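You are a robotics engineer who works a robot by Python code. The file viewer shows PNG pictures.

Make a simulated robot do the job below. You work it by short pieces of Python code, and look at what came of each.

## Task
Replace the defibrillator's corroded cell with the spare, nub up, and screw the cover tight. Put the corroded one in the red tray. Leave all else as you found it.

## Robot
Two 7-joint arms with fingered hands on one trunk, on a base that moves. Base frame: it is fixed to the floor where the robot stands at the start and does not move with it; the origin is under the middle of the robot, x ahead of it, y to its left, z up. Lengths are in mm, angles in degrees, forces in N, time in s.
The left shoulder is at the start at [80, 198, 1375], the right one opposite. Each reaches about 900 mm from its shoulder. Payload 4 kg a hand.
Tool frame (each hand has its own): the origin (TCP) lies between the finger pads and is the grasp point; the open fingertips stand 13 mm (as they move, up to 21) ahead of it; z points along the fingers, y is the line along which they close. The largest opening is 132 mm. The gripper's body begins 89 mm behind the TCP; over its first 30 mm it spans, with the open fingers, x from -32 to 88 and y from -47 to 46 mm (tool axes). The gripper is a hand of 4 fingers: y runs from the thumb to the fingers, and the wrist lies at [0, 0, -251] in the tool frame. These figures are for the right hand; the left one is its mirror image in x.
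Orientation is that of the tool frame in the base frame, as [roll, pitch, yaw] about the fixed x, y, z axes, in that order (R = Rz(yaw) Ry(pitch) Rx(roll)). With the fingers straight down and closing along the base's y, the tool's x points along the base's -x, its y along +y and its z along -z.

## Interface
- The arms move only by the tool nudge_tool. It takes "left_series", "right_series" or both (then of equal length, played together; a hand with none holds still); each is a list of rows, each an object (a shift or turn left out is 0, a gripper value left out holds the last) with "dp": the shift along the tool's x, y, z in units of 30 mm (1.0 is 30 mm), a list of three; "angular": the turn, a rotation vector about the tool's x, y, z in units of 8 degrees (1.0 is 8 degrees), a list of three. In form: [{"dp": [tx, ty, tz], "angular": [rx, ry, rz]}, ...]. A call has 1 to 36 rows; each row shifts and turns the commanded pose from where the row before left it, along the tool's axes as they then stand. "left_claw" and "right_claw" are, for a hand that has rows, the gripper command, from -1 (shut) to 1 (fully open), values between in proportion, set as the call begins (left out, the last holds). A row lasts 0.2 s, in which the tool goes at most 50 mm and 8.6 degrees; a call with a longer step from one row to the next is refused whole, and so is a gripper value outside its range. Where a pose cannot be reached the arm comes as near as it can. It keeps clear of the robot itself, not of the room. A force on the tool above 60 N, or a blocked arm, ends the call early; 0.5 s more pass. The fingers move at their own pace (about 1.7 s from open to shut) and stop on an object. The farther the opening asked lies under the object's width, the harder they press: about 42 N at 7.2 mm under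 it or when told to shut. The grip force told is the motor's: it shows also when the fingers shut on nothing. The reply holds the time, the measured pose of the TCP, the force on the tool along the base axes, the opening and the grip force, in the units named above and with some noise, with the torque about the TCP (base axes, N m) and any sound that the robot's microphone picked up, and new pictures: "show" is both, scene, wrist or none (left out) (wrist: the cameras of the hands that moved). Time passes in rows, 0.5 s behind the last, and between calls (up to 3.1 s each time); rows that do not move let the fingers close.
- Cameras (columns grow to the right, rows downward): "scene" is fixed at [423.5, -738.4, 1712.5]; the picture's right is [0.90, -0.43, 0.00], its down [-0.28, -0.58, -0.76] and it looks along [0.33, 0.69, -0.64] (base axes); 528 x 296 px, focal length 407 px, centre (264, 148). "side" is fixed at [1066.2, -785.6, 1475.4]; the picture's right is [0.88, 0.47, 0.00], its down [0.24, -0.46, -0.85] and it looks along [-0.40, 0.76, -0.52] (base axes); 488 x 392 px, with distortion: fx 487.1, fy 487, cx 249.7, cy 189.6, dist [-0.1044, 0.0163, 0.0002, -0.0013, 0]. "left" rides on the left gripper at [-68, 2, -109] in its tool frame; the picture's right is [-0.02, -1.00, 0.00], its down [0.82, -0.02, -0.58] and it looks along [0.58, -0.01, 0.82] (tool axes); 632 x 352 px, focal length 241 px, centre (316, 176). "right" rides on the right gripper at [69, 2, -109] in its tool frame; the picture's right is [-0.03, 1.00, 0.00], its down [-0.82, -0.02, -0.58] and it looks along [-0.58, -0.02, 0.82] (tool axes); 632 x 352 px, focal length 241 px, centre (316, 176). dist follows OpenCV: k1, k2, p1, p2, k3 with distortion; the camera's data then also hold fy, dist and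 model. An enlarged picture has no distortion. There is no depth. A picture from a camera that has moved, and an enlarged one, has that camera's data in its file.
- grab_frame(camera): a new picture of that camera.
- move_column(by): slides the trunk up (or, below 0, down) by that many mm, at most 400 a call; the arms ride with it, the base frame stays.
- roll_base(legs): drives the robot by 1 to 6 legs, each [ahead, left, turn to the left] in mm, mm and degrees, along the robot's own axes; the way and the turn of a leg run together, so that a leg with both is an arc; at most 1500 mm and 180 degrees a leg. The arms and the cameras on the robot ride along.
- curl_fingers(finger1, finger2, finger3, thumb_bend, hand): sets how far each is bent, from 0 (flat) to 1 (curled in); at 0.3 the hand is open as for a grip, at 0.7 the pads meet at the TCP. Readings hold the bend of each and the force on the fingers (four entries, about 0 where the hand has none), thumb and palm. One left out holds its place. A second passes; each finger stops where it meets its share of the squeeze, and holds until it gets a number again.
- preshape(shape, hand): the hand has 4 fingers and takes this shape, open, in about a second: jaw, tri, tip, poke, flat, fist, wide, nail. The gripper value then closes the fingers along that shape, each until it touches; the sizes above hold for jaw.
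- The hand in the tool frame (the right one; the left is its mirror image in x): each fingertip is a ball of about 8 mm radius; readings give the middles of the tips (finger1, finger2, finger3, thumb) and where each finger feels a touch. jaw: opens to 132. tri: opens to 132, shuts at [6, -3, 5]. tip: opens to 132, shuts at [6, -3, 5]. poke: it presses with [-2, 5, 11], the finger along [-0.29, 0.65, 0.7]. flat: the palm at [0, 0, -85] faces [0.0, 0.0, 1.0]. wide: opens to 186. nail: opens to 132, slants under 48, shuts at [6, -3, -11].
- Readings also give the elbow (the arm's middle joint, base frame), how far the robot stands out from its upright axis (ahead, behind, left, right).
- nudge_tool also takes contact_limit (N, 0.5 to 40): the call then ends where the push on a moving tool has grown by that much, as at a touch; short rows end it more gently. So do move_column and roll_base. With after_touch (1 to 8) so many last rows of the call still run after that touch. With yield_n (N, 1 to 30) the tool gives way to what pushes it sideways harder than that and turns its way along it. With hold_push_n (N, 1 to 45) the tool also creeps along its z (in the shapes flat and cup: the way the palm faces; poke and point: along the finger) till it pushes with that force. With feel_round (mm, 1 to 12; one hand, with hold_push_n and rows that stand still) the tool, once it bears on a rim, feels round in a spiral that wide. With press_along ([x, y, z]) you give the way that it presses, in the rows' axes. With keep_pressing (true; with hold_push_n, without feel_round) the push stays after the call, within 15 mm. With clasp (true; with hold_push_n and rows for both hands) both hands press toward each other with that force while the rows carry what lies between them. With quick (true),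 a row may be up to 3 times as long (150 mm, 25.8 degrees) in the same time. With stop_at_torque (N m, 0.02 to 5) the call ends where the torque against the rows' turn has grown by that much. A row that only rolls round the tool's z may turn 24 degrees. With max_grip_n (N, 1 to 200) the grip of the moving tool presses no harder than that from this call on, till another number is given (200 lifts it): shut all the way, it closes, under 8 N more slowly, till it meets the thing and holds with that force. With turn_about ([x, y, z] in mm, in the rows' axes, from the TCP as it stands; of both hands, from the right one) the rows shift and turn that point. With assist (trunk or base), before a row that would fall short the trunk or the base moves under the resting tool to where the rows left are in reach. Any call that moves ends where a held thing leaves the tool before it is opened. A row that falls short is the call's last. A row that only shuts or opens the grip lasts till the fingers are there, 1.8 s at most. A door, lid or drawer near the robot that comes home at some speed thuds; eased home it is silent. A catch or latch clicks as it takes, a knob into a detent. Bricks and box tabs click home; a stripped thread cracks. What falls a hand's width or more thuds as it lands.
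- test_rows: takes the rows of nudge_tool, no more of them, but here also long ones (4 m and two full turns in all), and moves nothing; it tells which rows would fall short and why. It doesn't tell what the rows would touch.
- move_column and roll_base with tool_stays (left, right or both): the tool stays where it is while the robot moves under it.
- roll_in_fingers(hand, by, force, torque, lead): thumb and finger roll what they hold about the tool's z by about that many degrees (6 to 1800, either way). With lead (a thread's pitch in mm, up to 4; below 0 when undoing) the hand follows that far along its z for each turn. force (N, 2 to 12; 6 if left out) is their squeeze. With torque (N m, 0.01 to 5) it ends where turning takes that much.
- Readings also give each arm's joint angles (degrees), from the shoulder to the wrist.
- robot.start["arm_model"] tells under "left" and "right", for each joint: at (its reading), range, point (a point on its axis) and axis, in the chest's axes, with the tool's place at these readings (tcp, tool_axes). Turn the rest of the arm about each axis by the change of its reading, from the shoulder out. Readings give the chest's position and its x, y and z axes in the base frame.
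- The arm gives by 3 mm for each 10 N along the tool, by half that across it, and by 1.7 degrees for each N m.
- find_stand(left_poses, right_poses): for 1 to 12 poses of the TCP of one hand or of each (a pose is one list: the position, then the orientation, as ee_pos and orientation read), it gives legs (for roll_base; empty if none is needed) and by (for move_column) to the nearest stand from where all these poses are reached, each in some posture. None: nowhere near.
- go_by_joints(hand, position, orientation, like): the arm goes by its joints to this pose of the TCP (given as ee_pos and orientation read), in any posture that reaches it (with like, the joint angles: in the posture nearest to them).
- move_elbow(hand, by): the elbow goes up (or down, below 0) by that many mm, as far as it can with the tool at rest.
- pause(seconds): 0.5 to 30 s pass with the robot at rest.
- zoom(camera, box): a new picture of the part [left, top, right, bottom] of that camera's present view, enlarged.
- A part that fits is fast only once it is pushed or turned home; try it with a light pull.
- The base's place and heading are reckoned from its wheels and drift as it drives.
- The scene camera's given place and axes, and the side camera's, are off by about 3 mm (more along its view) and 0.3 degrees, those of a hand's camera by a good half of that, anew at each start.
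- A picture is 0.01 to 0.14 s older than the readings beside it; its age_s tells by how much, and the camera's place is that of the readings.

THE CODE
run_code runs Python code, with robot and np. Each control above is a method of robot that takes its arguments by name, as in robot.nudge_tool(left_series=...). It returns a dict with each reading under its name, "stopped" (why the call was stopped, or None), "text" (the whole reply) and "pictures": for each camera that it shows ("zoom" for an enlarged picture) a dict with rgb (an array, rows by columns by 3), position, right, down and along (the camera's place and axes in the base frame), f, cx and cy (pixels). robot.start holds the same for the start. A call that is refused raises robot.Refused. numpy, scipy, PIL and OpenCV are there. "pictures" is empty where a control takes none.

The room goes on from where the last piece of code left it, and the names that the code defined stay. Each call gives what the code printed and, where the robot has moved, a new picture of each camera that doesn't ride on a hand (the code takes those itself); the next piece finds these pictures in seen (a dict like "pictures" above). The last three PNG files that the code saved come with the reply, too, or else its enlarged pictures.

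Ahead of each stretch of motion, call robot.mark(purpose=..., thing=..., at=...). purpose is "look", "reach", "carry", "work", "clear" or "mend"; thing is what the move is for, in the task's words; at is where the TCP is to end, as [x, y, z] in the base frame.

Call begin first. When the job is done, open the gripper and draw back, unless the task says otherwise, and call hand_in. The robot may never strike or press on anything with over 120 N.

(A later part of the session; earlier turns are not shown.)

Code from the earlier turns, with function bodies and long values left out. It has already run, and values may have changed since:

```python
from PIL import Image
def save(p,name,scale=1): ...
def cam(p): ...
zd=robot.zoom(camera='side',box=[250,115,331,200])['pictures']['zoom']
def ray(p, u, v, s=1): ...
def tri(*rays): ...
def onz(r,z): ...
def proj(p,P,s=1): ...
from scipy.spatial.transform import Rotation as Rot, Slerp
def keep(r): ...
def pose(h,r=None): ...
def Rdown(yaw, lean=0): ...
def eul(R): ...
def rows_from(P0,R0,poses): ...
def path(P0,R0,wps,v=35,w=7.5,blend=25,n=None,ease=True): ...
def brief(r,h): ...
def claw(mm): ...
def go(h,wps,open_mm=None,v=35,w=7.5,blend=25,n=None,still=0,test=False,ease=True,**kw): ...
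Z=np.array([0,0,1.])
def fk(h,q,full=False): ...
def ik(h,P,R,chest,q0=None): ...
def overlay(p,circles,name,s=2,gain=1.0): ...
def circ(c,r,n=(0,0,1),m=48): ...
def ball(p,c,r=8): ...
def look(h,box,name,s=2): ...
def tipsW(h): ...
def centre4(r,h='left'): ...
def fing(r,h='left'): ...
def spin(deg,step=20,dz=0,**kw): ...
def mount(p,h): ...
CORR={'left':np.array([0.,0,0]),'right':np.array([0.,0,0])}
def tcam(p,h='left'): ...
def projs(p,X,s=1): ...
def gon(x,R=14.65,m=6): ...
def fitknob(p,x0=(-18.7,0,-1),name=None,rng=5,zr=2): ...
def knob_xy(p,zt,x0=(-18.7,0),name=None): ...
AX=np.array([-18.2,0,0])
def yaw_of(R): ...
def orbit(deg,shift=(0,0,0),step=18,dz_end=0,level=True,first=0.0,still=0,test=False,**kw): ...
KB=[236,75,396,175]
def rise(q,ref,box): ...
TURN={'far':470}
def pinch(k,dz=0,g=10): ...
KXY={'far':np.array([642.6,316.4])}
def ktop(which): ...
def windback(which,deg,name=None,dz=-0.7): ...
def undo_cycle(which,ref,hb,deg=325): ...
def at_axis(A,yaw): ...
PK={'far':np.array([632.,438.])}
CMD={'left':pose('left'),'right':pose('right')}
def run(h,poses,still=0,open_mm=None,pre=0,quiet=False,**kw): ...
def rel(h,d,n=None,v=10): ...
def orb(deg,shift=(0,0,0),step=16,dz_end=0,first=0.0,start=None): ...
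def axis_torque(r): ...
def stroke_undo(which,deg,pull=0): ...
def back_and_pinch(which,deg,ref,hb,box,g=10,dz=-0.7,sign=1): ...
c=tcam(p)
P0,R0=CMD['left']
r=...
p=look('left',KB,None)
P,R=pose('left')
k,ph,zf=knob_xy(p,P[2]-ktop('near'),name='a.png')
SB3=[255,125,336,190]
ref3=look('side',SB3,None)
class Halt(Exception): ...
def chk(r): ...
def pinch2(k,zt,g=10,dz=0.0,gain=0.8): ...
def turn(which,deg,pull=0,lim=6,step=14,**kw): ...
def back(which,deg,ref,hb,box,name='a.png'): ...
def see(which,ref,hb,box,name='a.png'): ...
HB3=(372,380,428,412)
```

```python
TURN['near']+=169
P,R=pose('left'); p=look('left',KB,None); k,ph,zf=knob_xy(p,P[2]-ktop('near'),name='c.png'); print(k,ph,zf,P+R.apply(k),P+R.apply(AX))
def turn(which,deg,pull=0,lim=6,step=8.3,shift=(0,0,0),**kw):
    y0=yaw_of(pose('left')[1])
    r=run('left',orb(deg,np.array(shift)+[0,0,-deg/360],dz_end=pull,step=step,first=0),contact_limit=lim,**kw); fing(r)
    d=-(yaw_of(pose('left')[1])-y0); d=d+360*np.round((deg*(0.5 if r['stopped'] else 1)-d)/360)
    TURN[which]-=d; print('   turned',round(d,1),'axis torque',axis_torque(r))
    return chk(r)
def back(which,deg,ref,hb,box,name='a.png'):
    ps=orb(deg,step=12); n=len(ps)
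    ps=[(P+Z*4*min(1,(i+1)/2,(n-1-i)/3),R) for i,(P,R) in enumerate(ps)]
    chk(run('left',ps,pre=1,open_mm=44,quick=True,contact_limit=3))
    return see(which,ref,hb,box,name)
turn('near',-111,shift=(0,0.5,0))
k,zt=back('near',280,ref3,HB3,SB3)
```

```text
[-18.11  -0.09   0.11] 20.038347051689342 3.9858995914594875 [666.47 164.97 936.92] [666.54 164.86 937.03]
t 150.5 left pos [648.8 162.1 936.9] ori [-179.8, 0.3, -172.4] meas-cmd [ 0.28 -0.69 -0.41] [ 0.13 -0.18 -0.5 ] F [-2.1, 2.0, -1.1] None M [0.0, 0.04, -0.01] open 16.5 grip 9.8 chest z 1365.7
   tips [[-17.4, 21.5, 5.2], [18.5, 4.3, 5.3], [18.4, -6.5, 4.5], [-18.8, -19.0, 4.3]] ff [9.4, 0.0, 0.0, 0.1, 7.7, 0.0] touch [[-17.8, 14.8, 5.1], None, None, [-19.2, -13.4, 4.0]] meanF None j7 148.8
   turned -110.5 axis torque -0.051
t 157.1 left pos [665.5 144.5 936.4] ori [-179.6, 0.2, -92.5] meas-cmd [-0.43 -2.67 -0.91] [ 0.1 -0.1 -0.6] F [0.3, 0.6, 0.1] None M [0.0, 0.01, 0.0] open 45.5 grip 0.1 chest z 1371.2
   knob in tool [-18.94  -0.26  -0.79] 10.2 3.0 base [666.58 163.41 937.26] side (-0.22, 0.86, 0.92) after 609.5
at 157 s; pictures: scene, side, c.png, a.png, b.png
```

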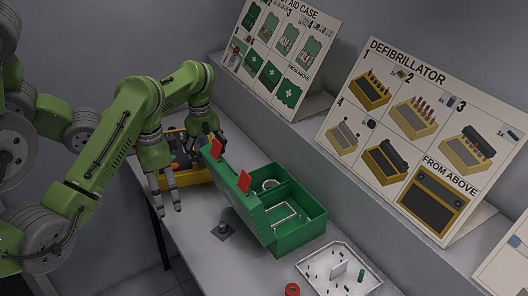

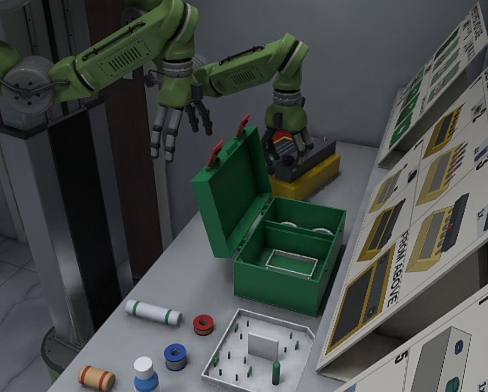

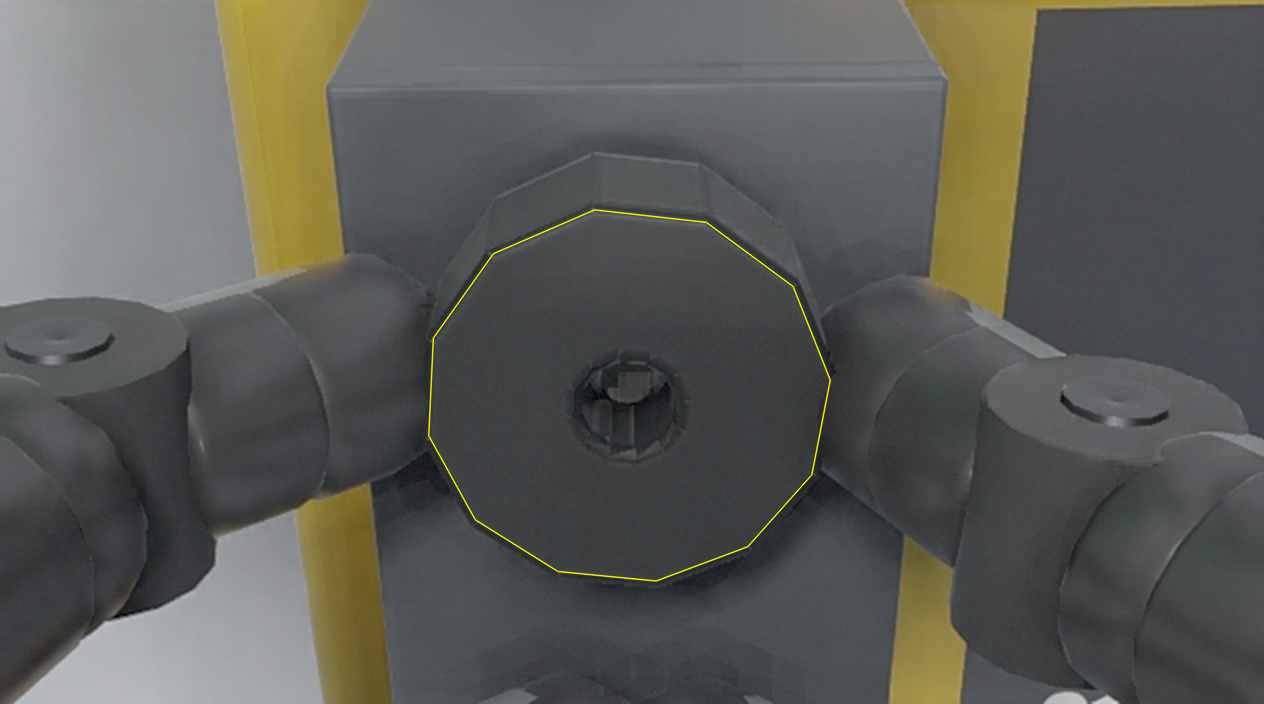

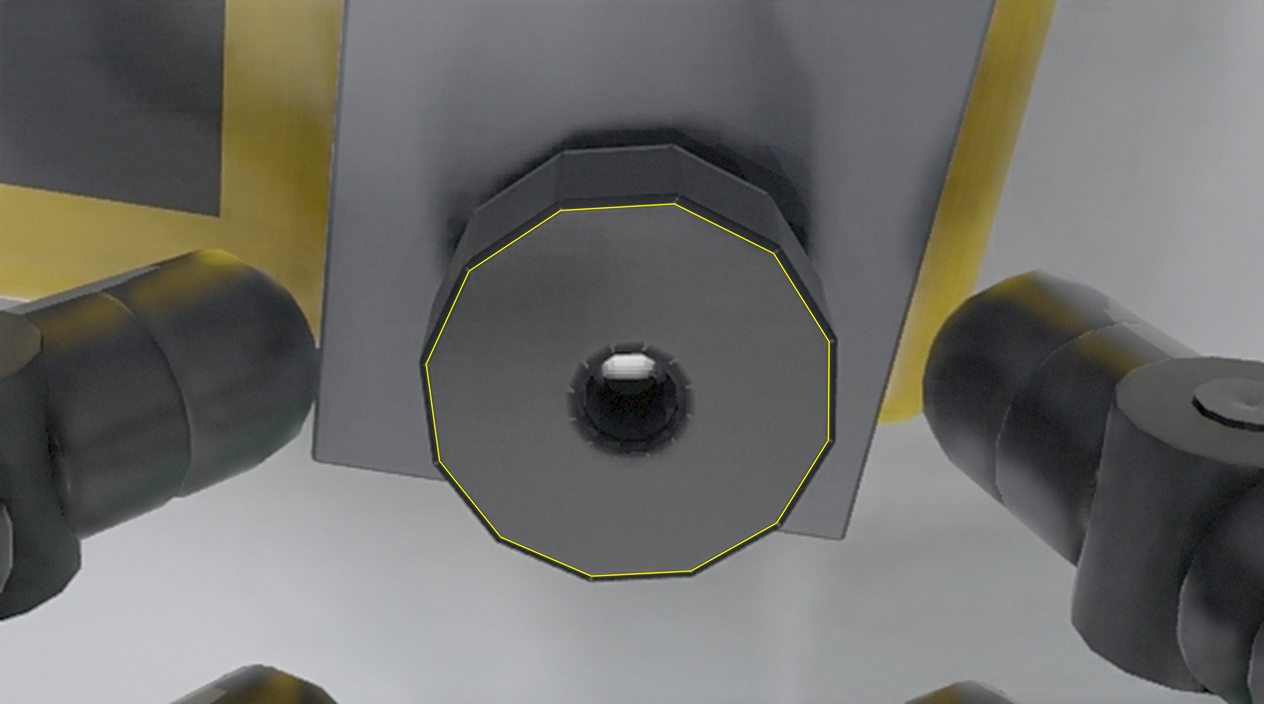

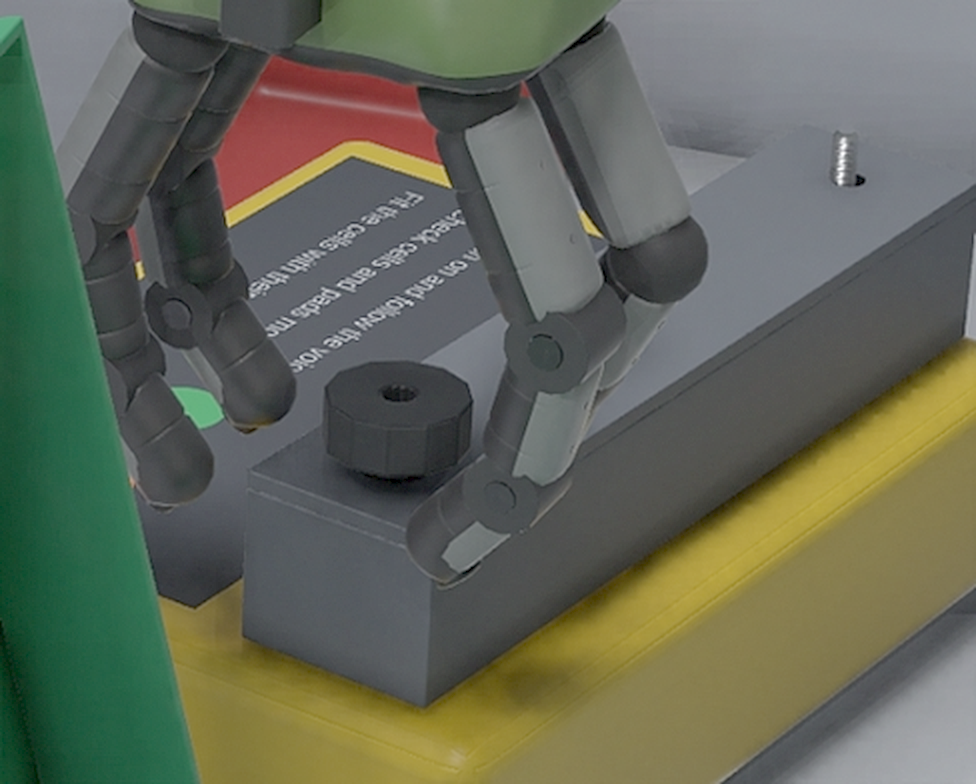

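```python
robot.mark(purpose='work',thing="unscrew the near knob nut",at=at_axis([*KXY['near'],940],188)[0].tolist())
for i in range(3):
    pinch2(k,zt)
    if i==2: r=turn('near',-285,pull=2.2); break
    turn('near',-282)
    k,zt=back('near',282,ref3,HB3,SB3)
q=look('side',SB3,None); overlay(q,[],'c.png',2,1.8); print(rise(q,ref3,HB3))
```

```text
t 159.6 left pos [666.8 145.1 937.2] ori [-179.7, 0.2, -92.3] meas-cmd [ 0.64 -2.66 -0.59] [ 0.1 -0.  -0.4] F [-1.2, -0.3, 0.5] [0.15, -0.02, 0.03] M [0.04, 0.01, -0.01] open 16.6 grip 10.2 chest z 1371.2
t 167.1 left pos [649.6 161.4 938.4] ori [-179.7, 0.2, -170.9] meas-cmd [ 0.76 -1.35 -0.17] [ 0.02 -0.1  -1.  ] F [0.5, 2.1, -0.8] None M [0.0, 0.06, -0.04] open 15.8 grip 9.8 chest z 1364.3
   tips [[-17.9, 19.8, 5.0], [17.6, 5.1, 5.0], [18.5, -5.6, 4.1], [-18.2, -19.3, 4.4]] ff [9.8, 0.0, 0.1, 0.0, 8.1, 0.0] touch [[-18.3, 15.4, 4.4], None, None, [-18.1, -14.5, 5.4]] meanF None j7 149.8
   turned -281.4 axis torque -0.076
t 173.7 left pos [666.5 144.8 936.9] ori [-179.4, 0.2, -92.8] meas-cmd [ 0.34 -2.96 -1.67] [ 0.09 -0.3  -0.9 ] F [0.2, 1.0, 0.2] None M [0.02, -0.02, 0.0] open 43.7 grip 0.1 chest z 1371.1
   knob in tool [-18.29   0.36  -1.07] 0.0 1.7 base [667.02 163.08 938.03] side (0.0, 1.71, 0.9) after 890.9
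t 176.0 left pos [666.1 144.9 937.3] ori [-179.7, 0.2, -92.6] meas-cmd [ 0.23 -2.94 -1.91] [ 0.1 -0.  -0.7] F [0.9, 0.6, 0.8] [0.19, 0.08, -0.03] M [-0.04, -0.02, 0.02] open 15.0 grip 10.1 chest z 1371.1
t 183.4 left pos [648.5 159.5 938.1] ori [-180.0, 0.4, -170.9] meas-cmd [-0.05 -3.34 -1.9 ] [ 0.35 -0.25 -1.  ] F [0.7, 0.3, -0.3] None M [0.01, 0.04, -0.02] open 14.3 grip 10.1 chest z 1364.6
   tips [[-18.0, 21.4, 5.4], [17.5, 3.2, 4.6], [17.8, -7.5, 5.1], [-19.1, -19.4, 5.2]] ff [8.9, 0.1, 0.0, 0.1, 8.7, 0.0] touch [[-19.1, 14.9, 4.8], None, None, [-17.8, -14.0, 4.8]] meanF None j7 150.3
   turned -281.7 axis torque -0.023
t 190.2 left pos [666.  145.7 938.8] ori [-179.5, 0.4, -93.0] meas-cmd [ 0.13 -2.14 -1.2 ] [ 0.29 -0.21 -1.1 ] F [0.2, 0.0, -0.4] None M [-0.01, 0.01, 0.0] open 43.3 grip 0.1 chest z 1373.0
   knob in tool [-18.71  -0.38   0.04] 28.3 3.4 base [667.36 164.36 938.89] side (0.33, 2.44, 0.92) after 1172.6
t 192.7 left pos [666.3 145.7 938.5] ori [-179.4, 0.3, -92.8] meas-cmd [ 0.11 -2.53 -1.47] [ 0.19 -0.31 -0.9 ] F [-0.1, -0.6, 0.4] [0.02, -0.24, 0.03] M [-0.05, 0.02, -0.03] open 17.6 grip 9.9 chest z 1373.0
t 200.2 left pos [647.8 160.2 941.5] ori [-179.9, 0.1, -167.7] meas-cmd [-1.27 -2.1  -1.46] [ 0.2   0.04 -0.8 ] F [-0.5, 0.7, -0.1] None M [0.01, -0.02, 0.04] open 16.8 grip 9.8 chest z 1367.6
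   tips [[-18.2, 20.0, 4.6], [18.2, 5.7, 4.3], [17.5, -5.5, 4.0], [-18.5, -20.6, 5.3]] ff [9.5, 0.1, 0.1, 0.0, 8.6, 0.0] touch [[-18.2, 15.0, 4.6], None, None, [-18.8, -14.6, 4.8]] meanF None j7 151.0
   turned -285.1 axis torque 0.026
(-3.3, -4.16, 0.43)
at 200 s; pictures: scene, side, a.png, b.png, c.png
```

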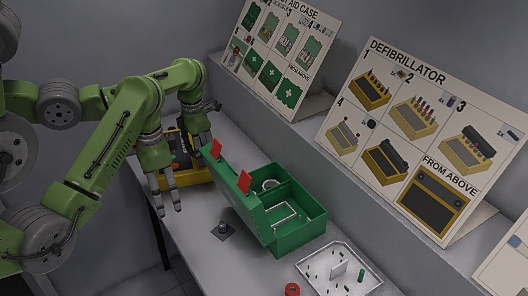

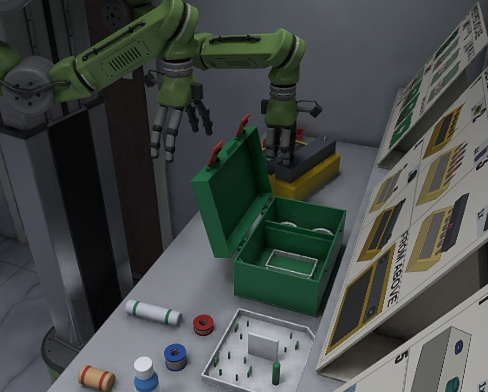

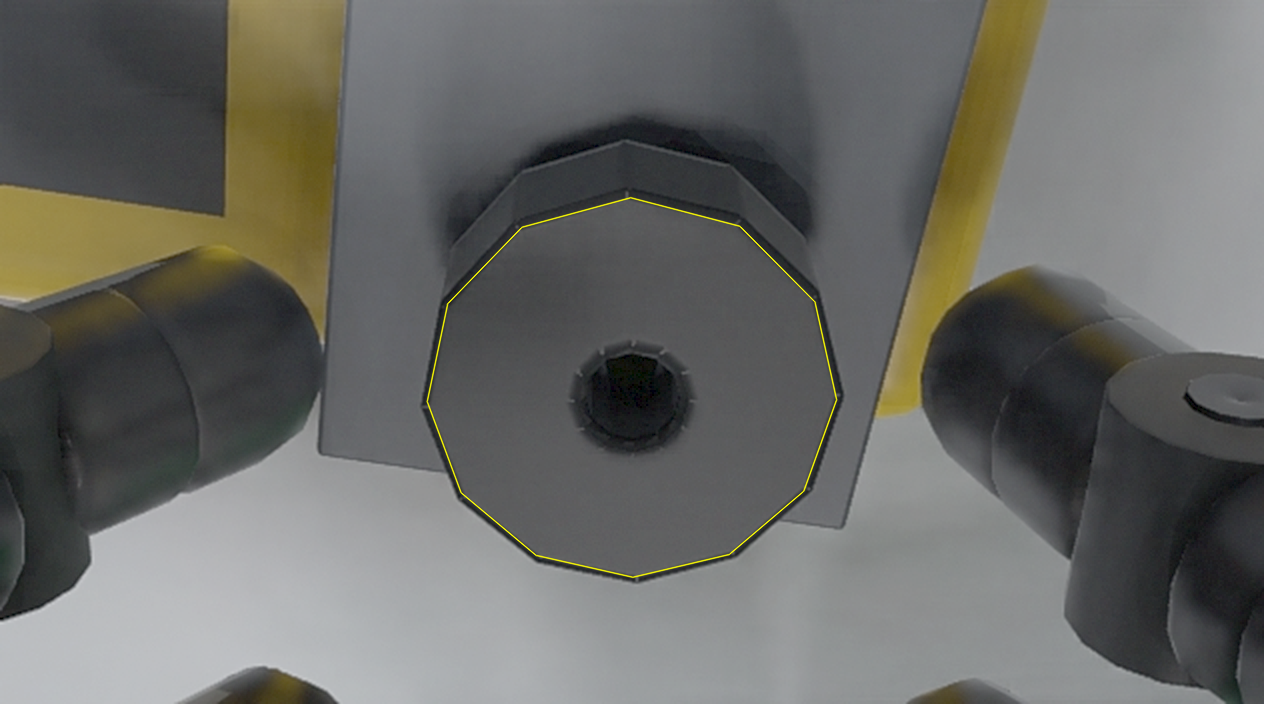

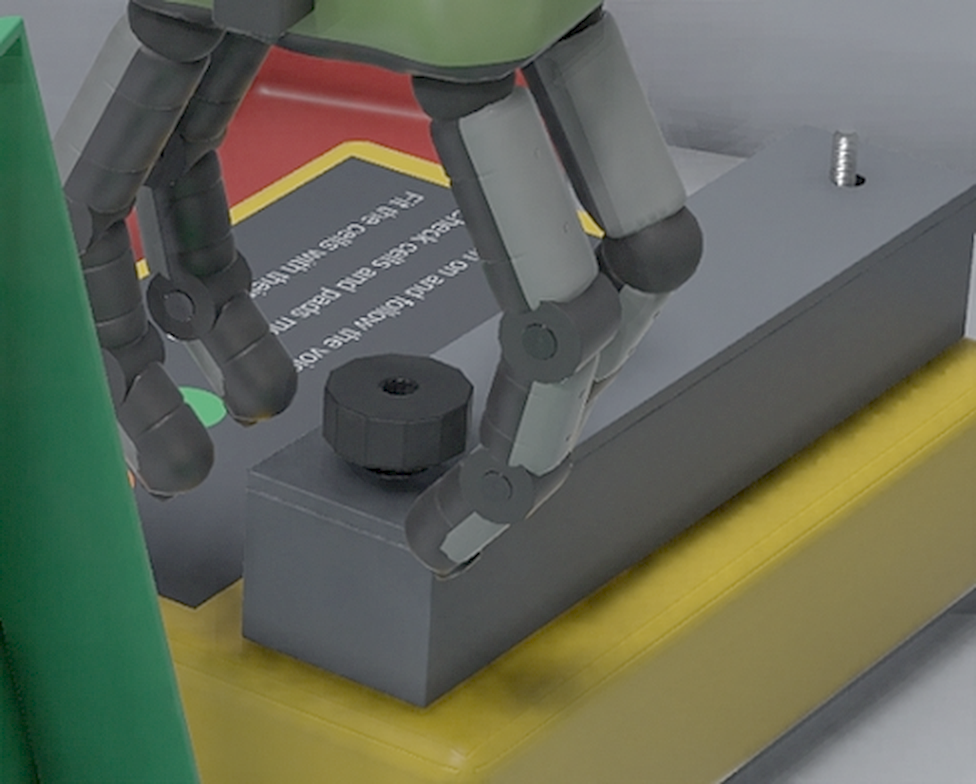

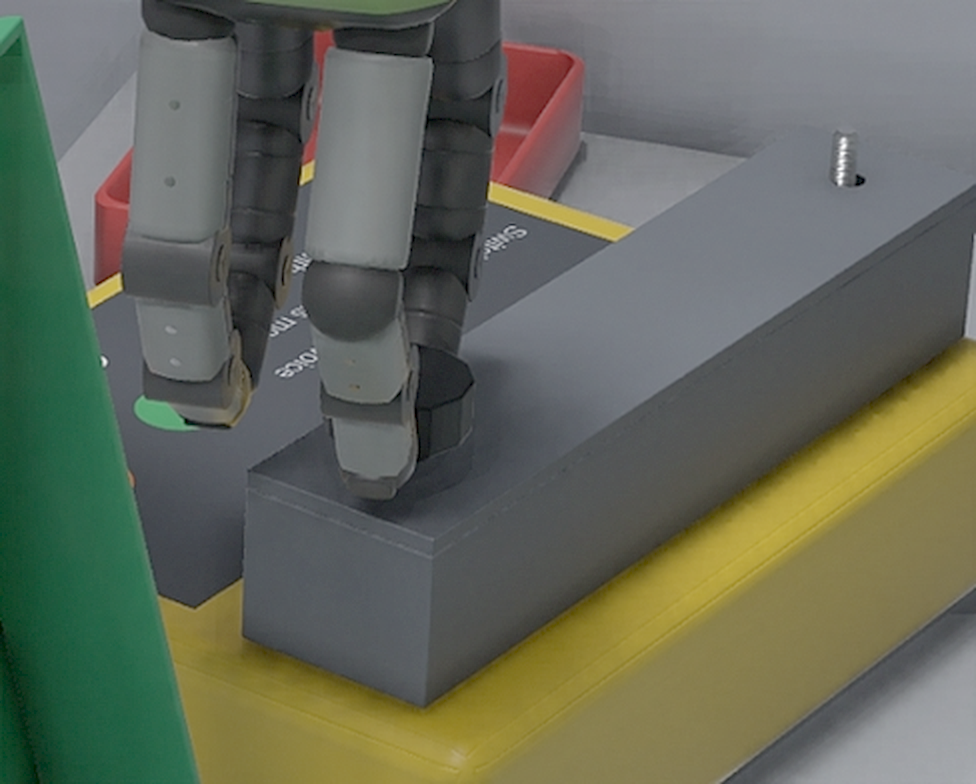

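```python
PK['near']=np.array([780.,170.,836.])
robot.mark(purpose='carry',thing="near knob nut, to the table",at=at_axis(PK['near'],170)[0].tolist())
P0,R0=CMD['left']
r=chk(run('left',path(P0,R0,[(P0+Z*11,R0)],v=4,ease=False),contact_limit=3))
off=np.array([-0.5,-2.3,-1.4])
P0,R0=CMD['left']; A=P0+R0.apply(AX)
ps=path(P0,R0,[at_axis(A+[4,0,14],190),at_axis([740,170,968],178),at_axis([780,172,930],171),at_axis([780,172,846],171)],v=24,w=7,blend=16)
print(robot.test_rows(left_series=rows_from(P0,R0,ps))['text'])
r=chk(run('left',ps)); fing(r)
p=look('left',KB,None); print(knob_xy(p,0,name='a.png'))
```

```text
t 201.9 left pos [651.  160.6 952.5] ori [-179.8, 0.1, -168.0] meas-cmd [ 1.93 -1.7  -1.46] [ 0.1   0.02 -1.1 ] F [0.7, 0.9, -0.2] None M [-0.01, 0.0, 0.0] open 16.8 grip 10.1 chest z 1365.3
every row is in reach
left fingertips at the last pose, as now bent (base frame): [[784.0, 188.0, 840.0], [746.0, 181.0, 841.0], [744.0, 170.0, 840.0], [778.0, 149.0, 839.0]]
t 204.6 left pos [761.1 172.6 844. ] ori [179.6, 0.1, 170.1] meas-cmd [-0.92 -2.25 -2.  ] [ 0.38 -0.16 -0.9 ] F [-0.2, 0.2, -0.8] None M [-0.01, -0.02, -0.01] open 16.8 grip 10.0 chest z 1365.1
   tips [[-18.2, 20.0, 4.6], [18.2, 5.7, 4.3], [17.5, -5.5, 4.0], [-18.5, -20.6, 5.3]] ff [8.9, 0.0, 0.0, 0.0, 9.0, 0.0] touch [[-17.8, 15.5, 5.2], None, None, [-19.2, -15.3, 4.8]] meanF None j7 116.4
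(array([-17.96,   0.1 ,   0.  ]), np.float64(20.865591186506997), np.float64(1.5771700028679365))
at 205 s; pictures: scene, side, a.png
```

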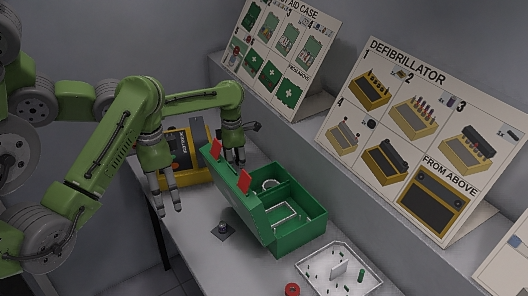

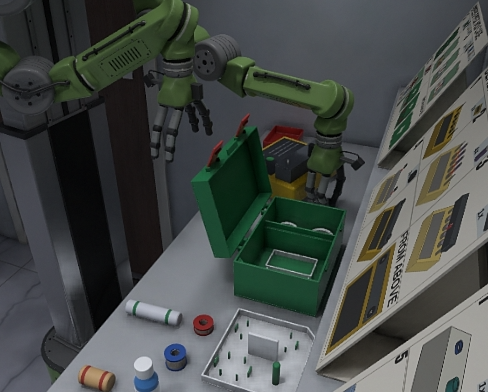

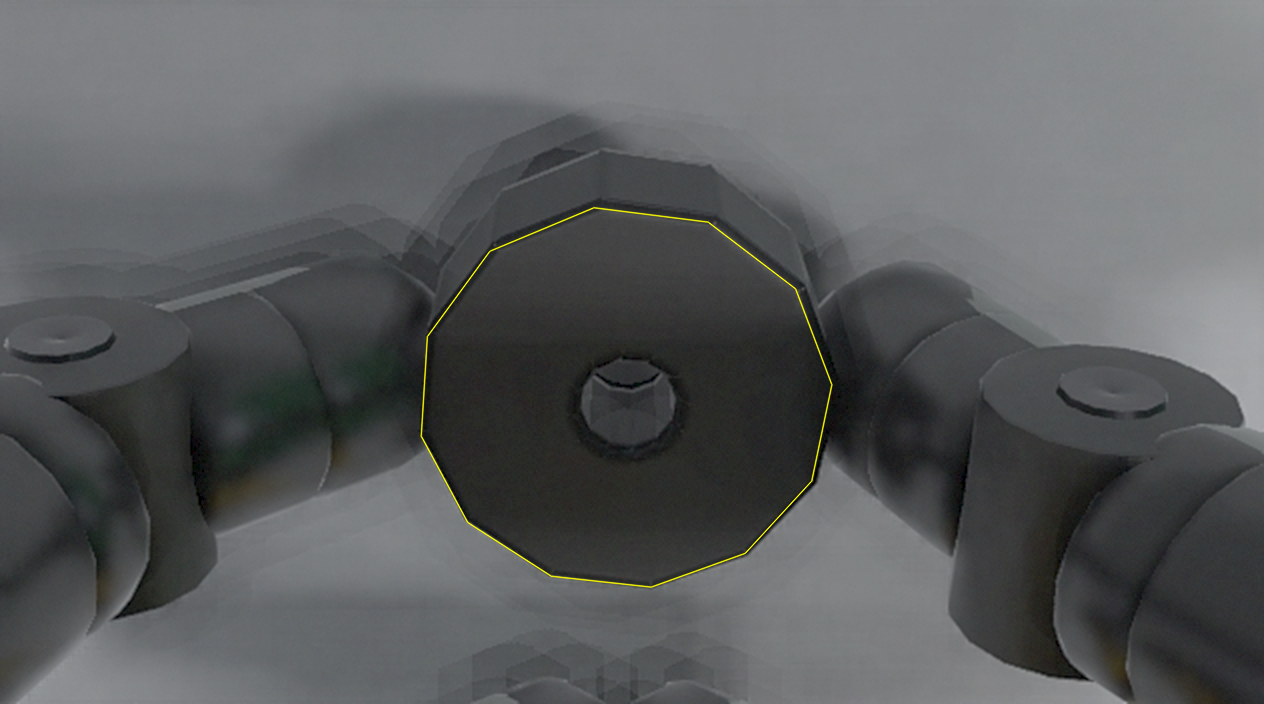

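```python
r=run('left',rel('left',[0,0,16],n=8),contact_limit=2)
p=look('left',KB,None); k=knob_xy(p,0)[0]; P,R=pose('left'); PK['near']=P+R.apply(k); print(PK,P)
assert r['stopped'] and P[2]<839
robot.mark(purpose='clear',thing="near knob nut on the table",at=[761.,172.,900.])
r=run('left',[],still=1,open_mm=44)
p=look('left',KB,None); k=knob_xy(p,0,name='a.png')[0]; P,R=pose('left'); PK['near']=P+R.apply(k); print(PK,P)
robot.mark(purpose='reach',thing="the defibrillator's cover",at=[682.7,248.8,910.])
CMD['left']=pose('left'); P0,R0=CMD['left']
ps=path(P0,R0,[(P0+Z*30,R0),(P0+[0,5,115],Rdown(150)),([700,235,985],Rdown(95)),([682.7,248.8,962],Rdown(79.5))],v=26,w=8,blend=16)
r=chk(run('left',ps,open_mm=70,still=1))
Lc=robot.grab_frame(camera='left')['pictures']['left']; overlay(Lc,[],'b.png',2,1.5)
q=look('side',[245,105,355,195],None); overlay(q,[],'c.png',2,1.6)
```

```text
t 206.4 left pos [762.9 171.1 835.3] ori [179.8, 0.3, 170.0] meas-cmd [0. 0. 0.] [0. 0. 0.] F [0.7, 0.0, 0.4] None M [-0.01, -0.01, 0.0] open 16.9 grip 9.8 chest z 1365.1
   > stopped in row 7 (left hand): the force on the tool changed by as much as was asked; the commanded pose now lies on the row's line, as far along as the tool got
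{'far': array([632.31, 438.95, 835.73]), 'near': array([780.63, 167.97, 835.39])} [762.9 171.1 835.3]
t 207.8 left pos [762.6 171.3 835.4] ori [179.5, 0.2, 170.1] meas-cmd [-0.3  0.2  0.1] [0.31 0.05 0.1 ] F [0.0, -0.4, 0.1] [0.13, 0.18, 0.43] M [0.01, -0.02, 0.0] open 44.0 grip 0.2 chest z 1365.1
{'far': array([632.31, 438.95, 835.73]), 'near': array([780.49, 168.19, 835.46])} [762.6 171.3 835.4]
t 212.3 left pos [682.4 251.4 962.2] ori [-179.9, 0.2, 79.6] meas-cmd [-0.3  2.6  0.2] [-0.18  0.13  0.1 ] F [-0.8, -0.2, 0.6] None M [-0.05, 0.01, 0.0] open 69.5 grip 0.0 chest z 1370.3
at 212 s; pictures: scene, side, a.png, b.png, c.png
```

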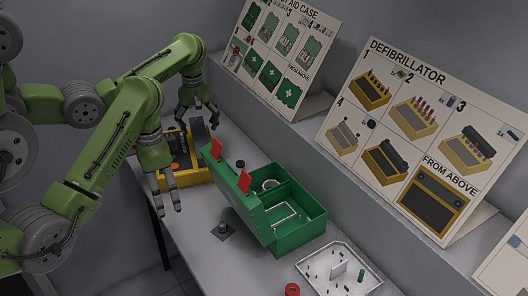

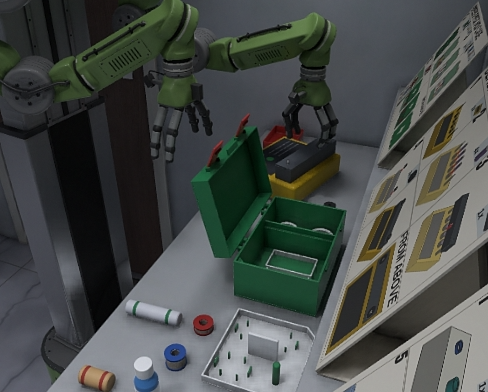

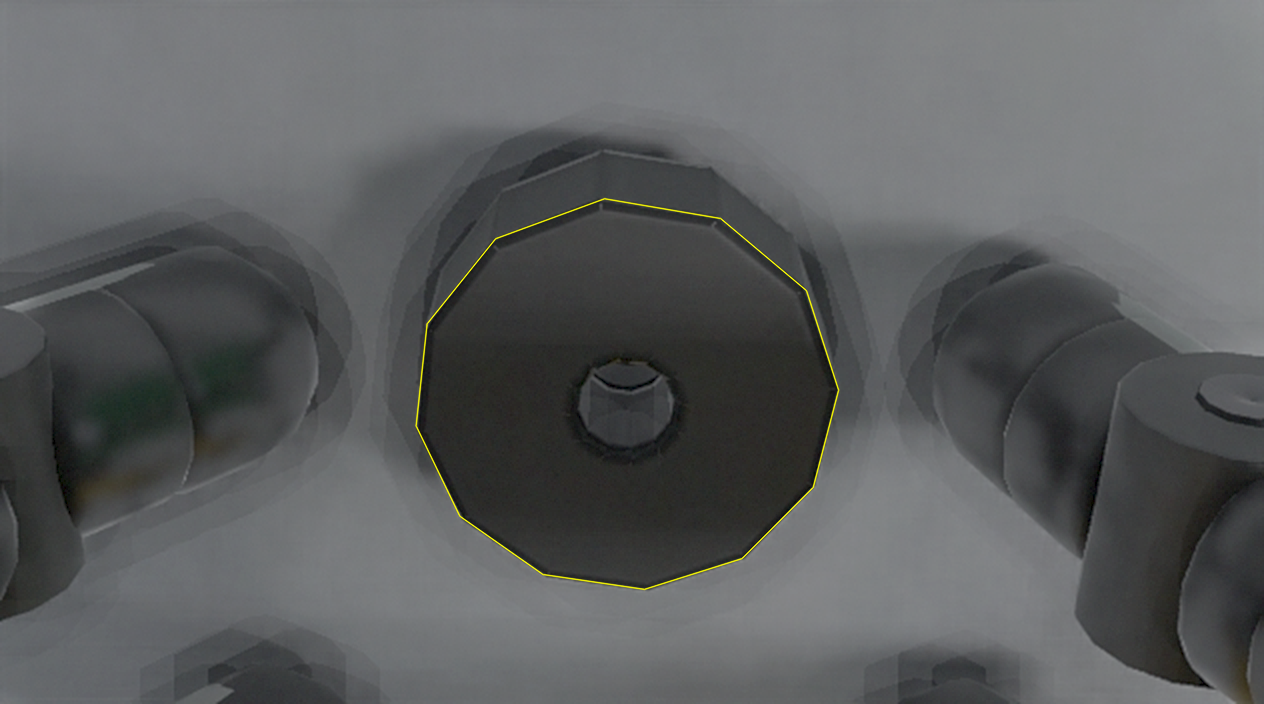

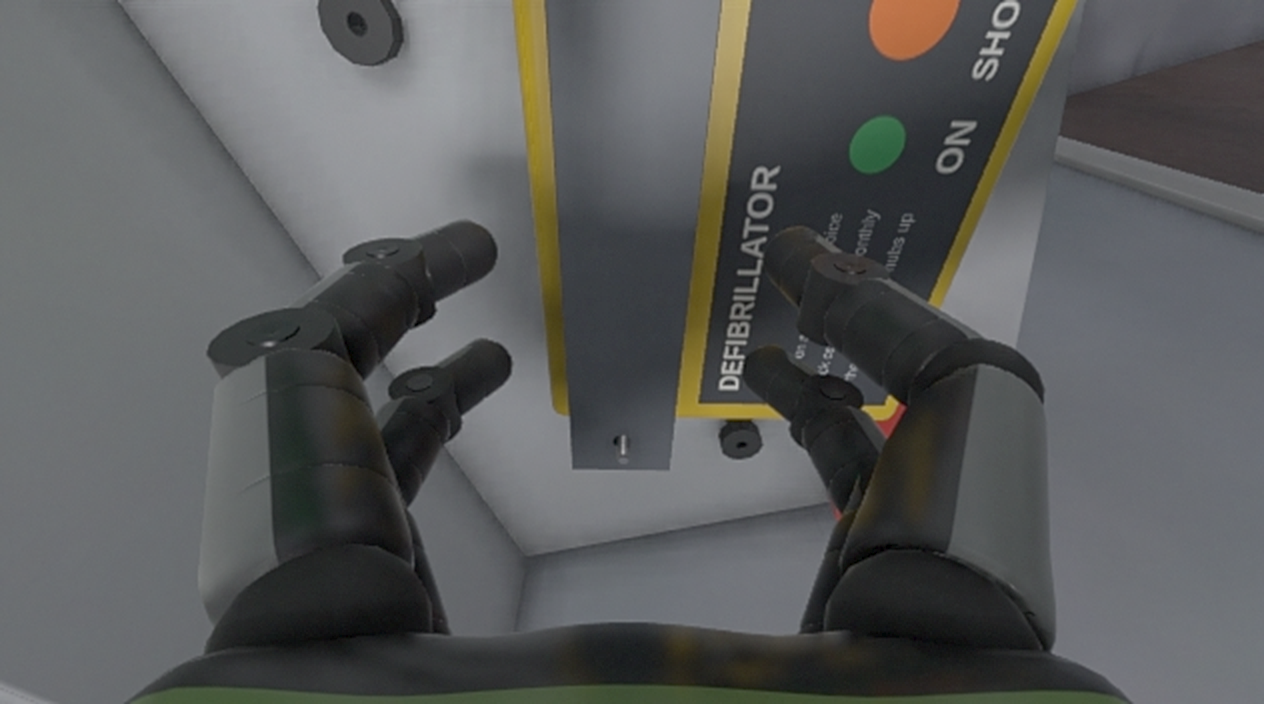

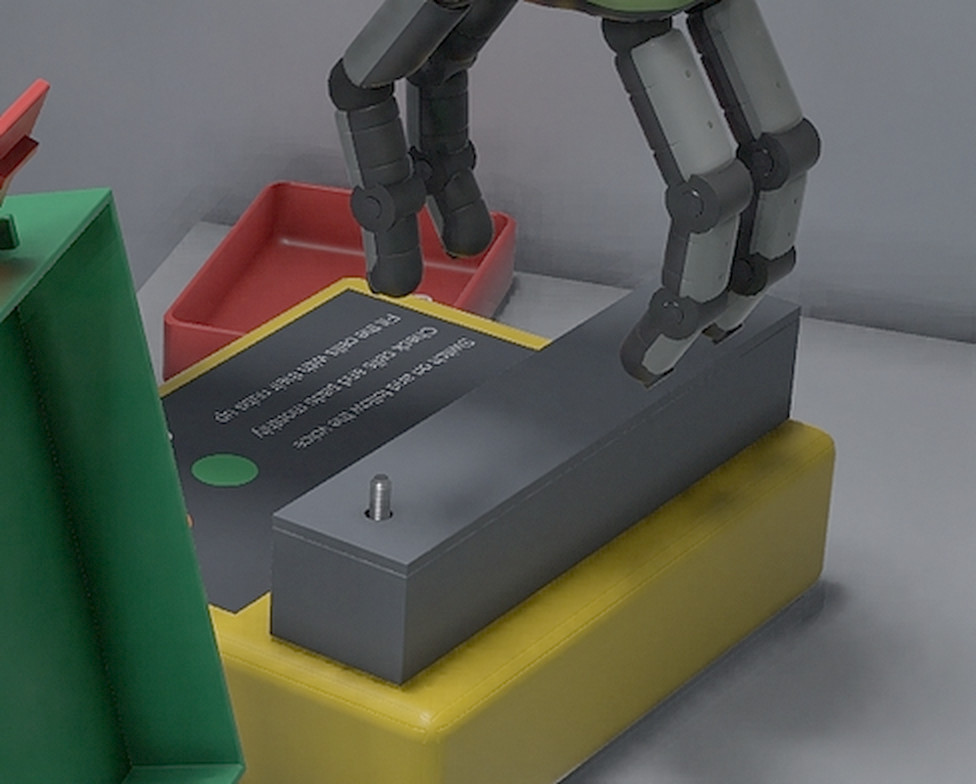

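```python
def wcam(p,h='left'):
    # picture's own pose plus the calibrated offset
    q=dict(p); R=(p['pose'][h][1] if 'pose' in p else pose(h)[1]); q['position']=np.array(p['position'])+R.apply(CORR[h]); return q
c=tcam(Lc); zt=962.2-919.5
pts={n:onz(ray(c,u,v,2),zt) for n,(u,v) in dict(l0=(545,0),l1=(573,468),r0=(721,0),r1=(670,470),hole=(622,443)).items()}
print(pts)
w=wcam(Lc); print('far nut',onz(ray(w,741,443,2),835.5),'near nut',onz(ray(w,356,23,2),835.5),'far hole',onz(ray(w,622,443,2),919.5))
print('ledge',onz(ray(w,120,0,2),819),onz(ray(w,528,555,2),819),'wall',onz(ray(w,830,504,2),819))
print('tray before',onz(ray(zd,350,112,2),843),onz(ray(zd,575,144,2),843),onz(ray(zd,228,243,2),843))
print('tray now',onz(ray(q,272,184,2),843),onz(ray(q,512,217,2),843),onz(ray(q,167,318,2),843))
```

```text
{'l0': array([-70.94,  22.97,  42.7 ]), 'l1': array([103.88,  24.02,  42.7 ]), 'r0': array([-72.04, -21.63,  42.7 ]), 'r1': array([104.18, -20.91,  42.7 ]), 'hole': array([87.03,  1.57, 42.7 ])}
far nut [633.95 433.1  835.5 ] near nut [780.18 167.98 835.5 ] far hole [698.99 335.38 919.5 ]
ledge [881.99 143.85 819.  ] [825.89 563.16 819.  ] wall [561.31 533.42 819.  ]
tray before [472.55 511.24 843.  ] [551.83 523.04 843.  ] [482.06 398.06 843.  ]
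tray now [468.   519.32 843.  ] [557.75 533.51 843.  ] [484.67 399.13 843.  ]
at 212 s; pictures: none, as the robot has not moved
```

```python
P0,R0=CMD['left']; R1=R0*Rot.from_euler('z',0.28,degrees=True)
r=chk(run('left',path(P0,R0,[(P0+R0.apply([0,1.05,52]),R1)],v=13),contact_limit=5))
robot.mark(purpose='work',thing="grip the cover",at=pose('left')[0].tolist())
r=run('left',[],still=7,left_claw=-1,max_grip_n=30); fing(r)
COV0=pose('left')
robot.mark(purpose='mend',thing="slide the defibrillator back to its place",at=[653.5,230.2,910.])
P0,R0=CMD['left']; Pm,Rm=pose('left')
d=np.array([653.5,230.2,Pm[2]])-Pm
r=run('left',path(P0,R0,[(P0+d,Rot.from_euler('z',17.7,degrees=True)*R0)],n=12),contact_limit=25,still=1); fing(r)
Lc2=robot.grab_frame(camera='left')['pictures']['left']; overlay(Lc2,[],'b.png',2,1.5)
q=look('side',[250,115,331,200],None); overlay(q,[],'c.png',2,1.6)
```

```text
t 215.0 left pos [682.8 248.9 909.7] ori [180.0, 0.2, 79.6] meas-cmd [-0.93  0.29 -0.3 ] [-0.2   0.04  0.38] F [0.8, 0.5, -0.4] None M [-0.02, 0.03, 0.01] open 69.5 grip 0.0 chest z 1370.3
t 217.8 left pos [682.8 249.1 909.4] ori [180.0, 0.2, 79.6] meas-cmd [-0.93  0.49 -0.6 ] [-0.2   0.04  0.38] F [0.8, -0.8, -0.2] [-0.05, -0.11, -0.02] M [0.04, 0.02, -0.02] open 39.8 grip 29.7 chest z 1370.3
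   tips [[-17.7, 28.5, 4.5], [18.1, 28.6, 5.2], [18.2, -26.2, 4.3], [-19.3, -26.2, 5.6]] ff [28.4, 27.7, 26.1, 0.1, 30.0, 0.1] touch [[-18.0, 23.6, 4.9], [17.3, 24.1, 5.9], [18.3, -23.3, 4.3], [-18.5, -22.1, 4.9]] meanF [-0.05, -0.11, -0.02] j7 29.5
t 220.9 left pos [654.  233.  909.8] ori [-179.7, 0.2, 95.2] meas-cmd [-0.43  3.29 -0.2 ] [-0.23  0.28 -1.72] F [5.2, 8.7, 0.3] None M [0.05, 0.01, -0.95] open 40.9 grip 29.3 chest z 1369.8
   tips [[-17.7, 28.5, 4.5], [17.9, 32.3, 6.1], [18.8, -23.0, 4.1], [-17.4, -27.1, 4.2]] ff [29.9, 33.0, 23.7, 0.1, 33.2, 0.1] touch [[-17.6, 23.9, 5.3], [19.2, 27.6, 5.1], [17.6, -18.4, 2.9], [-17.7, -22.1, 5.0]] meanF None j7 47.2
at 221 s; pictures: scene, side, b.png, c.png
```

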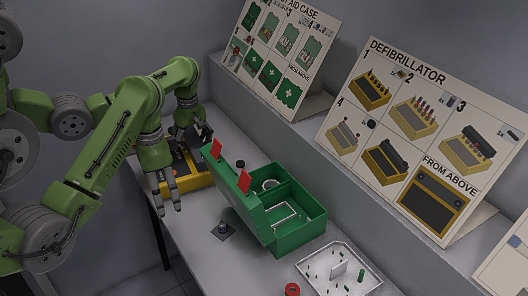

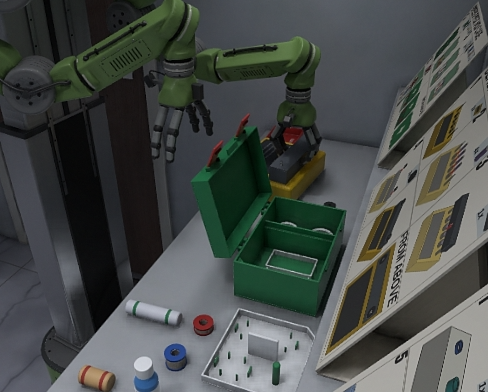

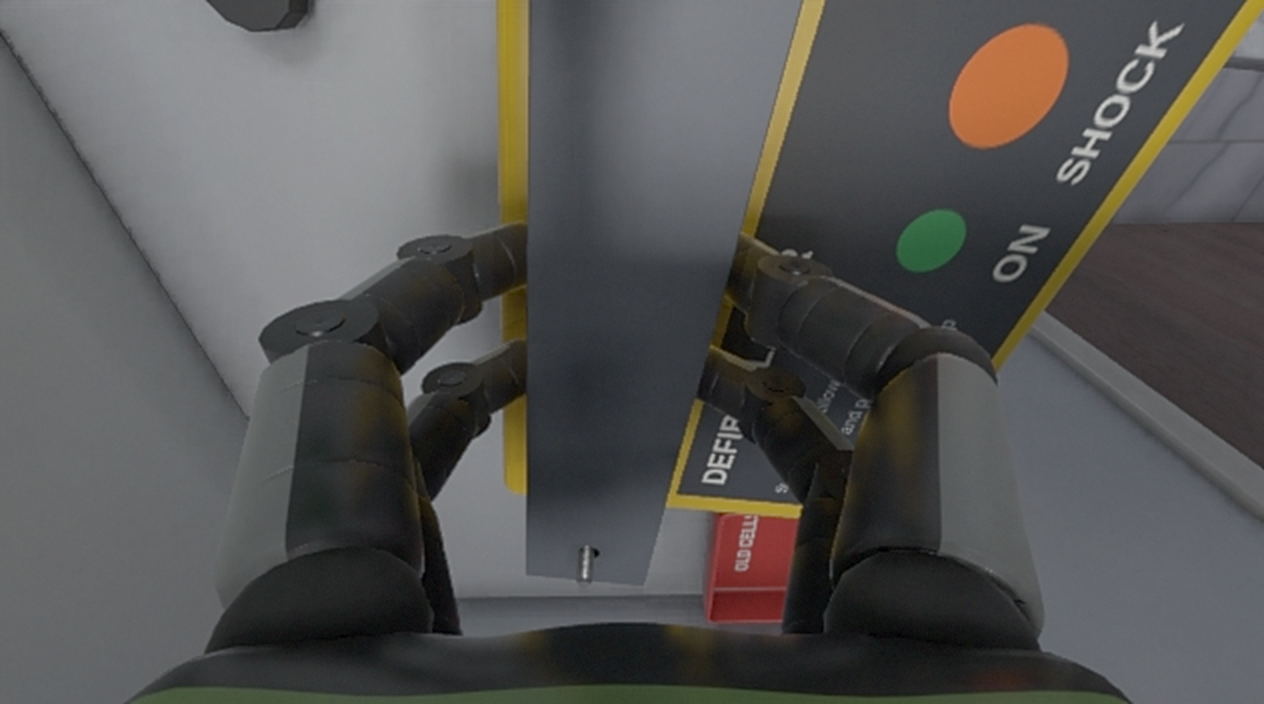

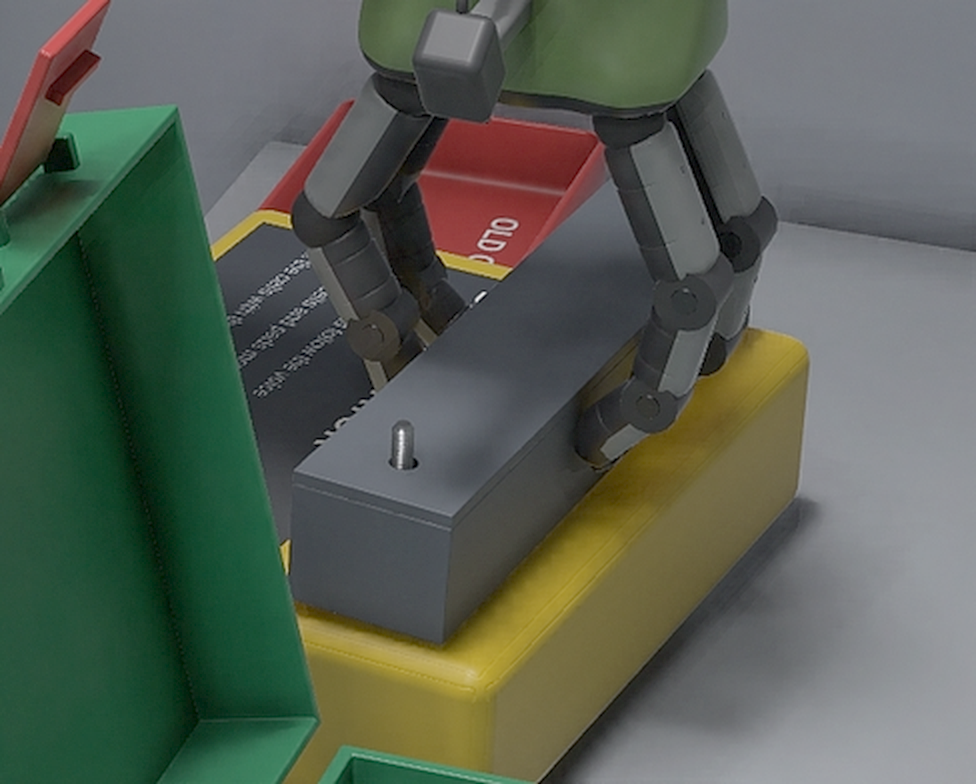

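```python
def cover_pose(p,zt,l0,l1,r0,r1,h='left'):
    c=tcam(p); Q=[onz(ray(c,u,v,2),zt) for u,v in (l0,l1,r0,r1)]
    d=(Q[1]-Q[0])/np.linalg.norm(Q[1]-Q[0])+(Q[3]-Q[2])/np.linalg.norm(Q[3]-Q[2]); d/=np.linalg.norm(d)
    cen=(Q[1]+Q[3])/2-104.3*d
    return cen,np.degrees(np.arctan2(d[1],d[0])),np.linalg.norm(Q[1]-Q[3])
cen,a,wd=cover_pose(Lc2,-9.8,(529,0),(526,574),(804,0),(645,586)); P,R=pose('left')
print(cen,a,wd,P+R.apply(cen),yaw_of(R)-a)
dyaw=97.2-(yaw_of(R)-a); d=np.r_[np.array([653.5,230.2])-(P+R.apply(cen))[:2],0]; print(dyaw,d)
P0,R0=CMD['left']
robot.mark(purpose='mend',thing="slide the defibrillator back to its place",at=[653.5,230.2,910.])
r=run('left',path(P0,R0,[(P0+d,Rot.from_euler('z',dyaw,degrees=True)*R0)],n=6),contact_limit=20); fing(r)
Lc2=robot.grab_frame(camera='left')['pictures']['left']; overlay(Lc2,[],'b.png',2,1.5)
q=look('side',[250,115,331,200],None); overlay(q,[],'c.png',2,1.6)
```

```text
[ 2.32  2.92 -9.8 ] 6.034212352186253 45.091818477029385 [656.74 235.61 919.58] 89.16578764781373
8.034212352186273 [-3.24 -5.41  0.  ]
t 222.6 left pos [648.4 230.  910.1] ori [-179.8, -0.4, 102.3] meas-cmd [-2.79  5.7   0.1 ] [ 0.34  0.29 -2.65] F [1.7, 11.3, -0.2] None M [0.0, 0.0, -1.21] open 41.3 grip 30.5 chest z 1370.1
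   tips [[-17.7, 28.5, 4.5], [17.9, 32.3, 6.1], [18.8, -23.0, 4.1], [-16.3, -27.8, 3.4]] ff [27.4, 33.1, 23.2, 0.0, 34.9, 0.1] touch [[-18.3, 22.8, 5.1], [19.1, 28.0, 4.5], [17.9, -18.4, 3.7], [-17.6, -23.1, 5.2]] meanF None j7 54.5
at 223 s; pictures: scene, side, b.png, c.png
```

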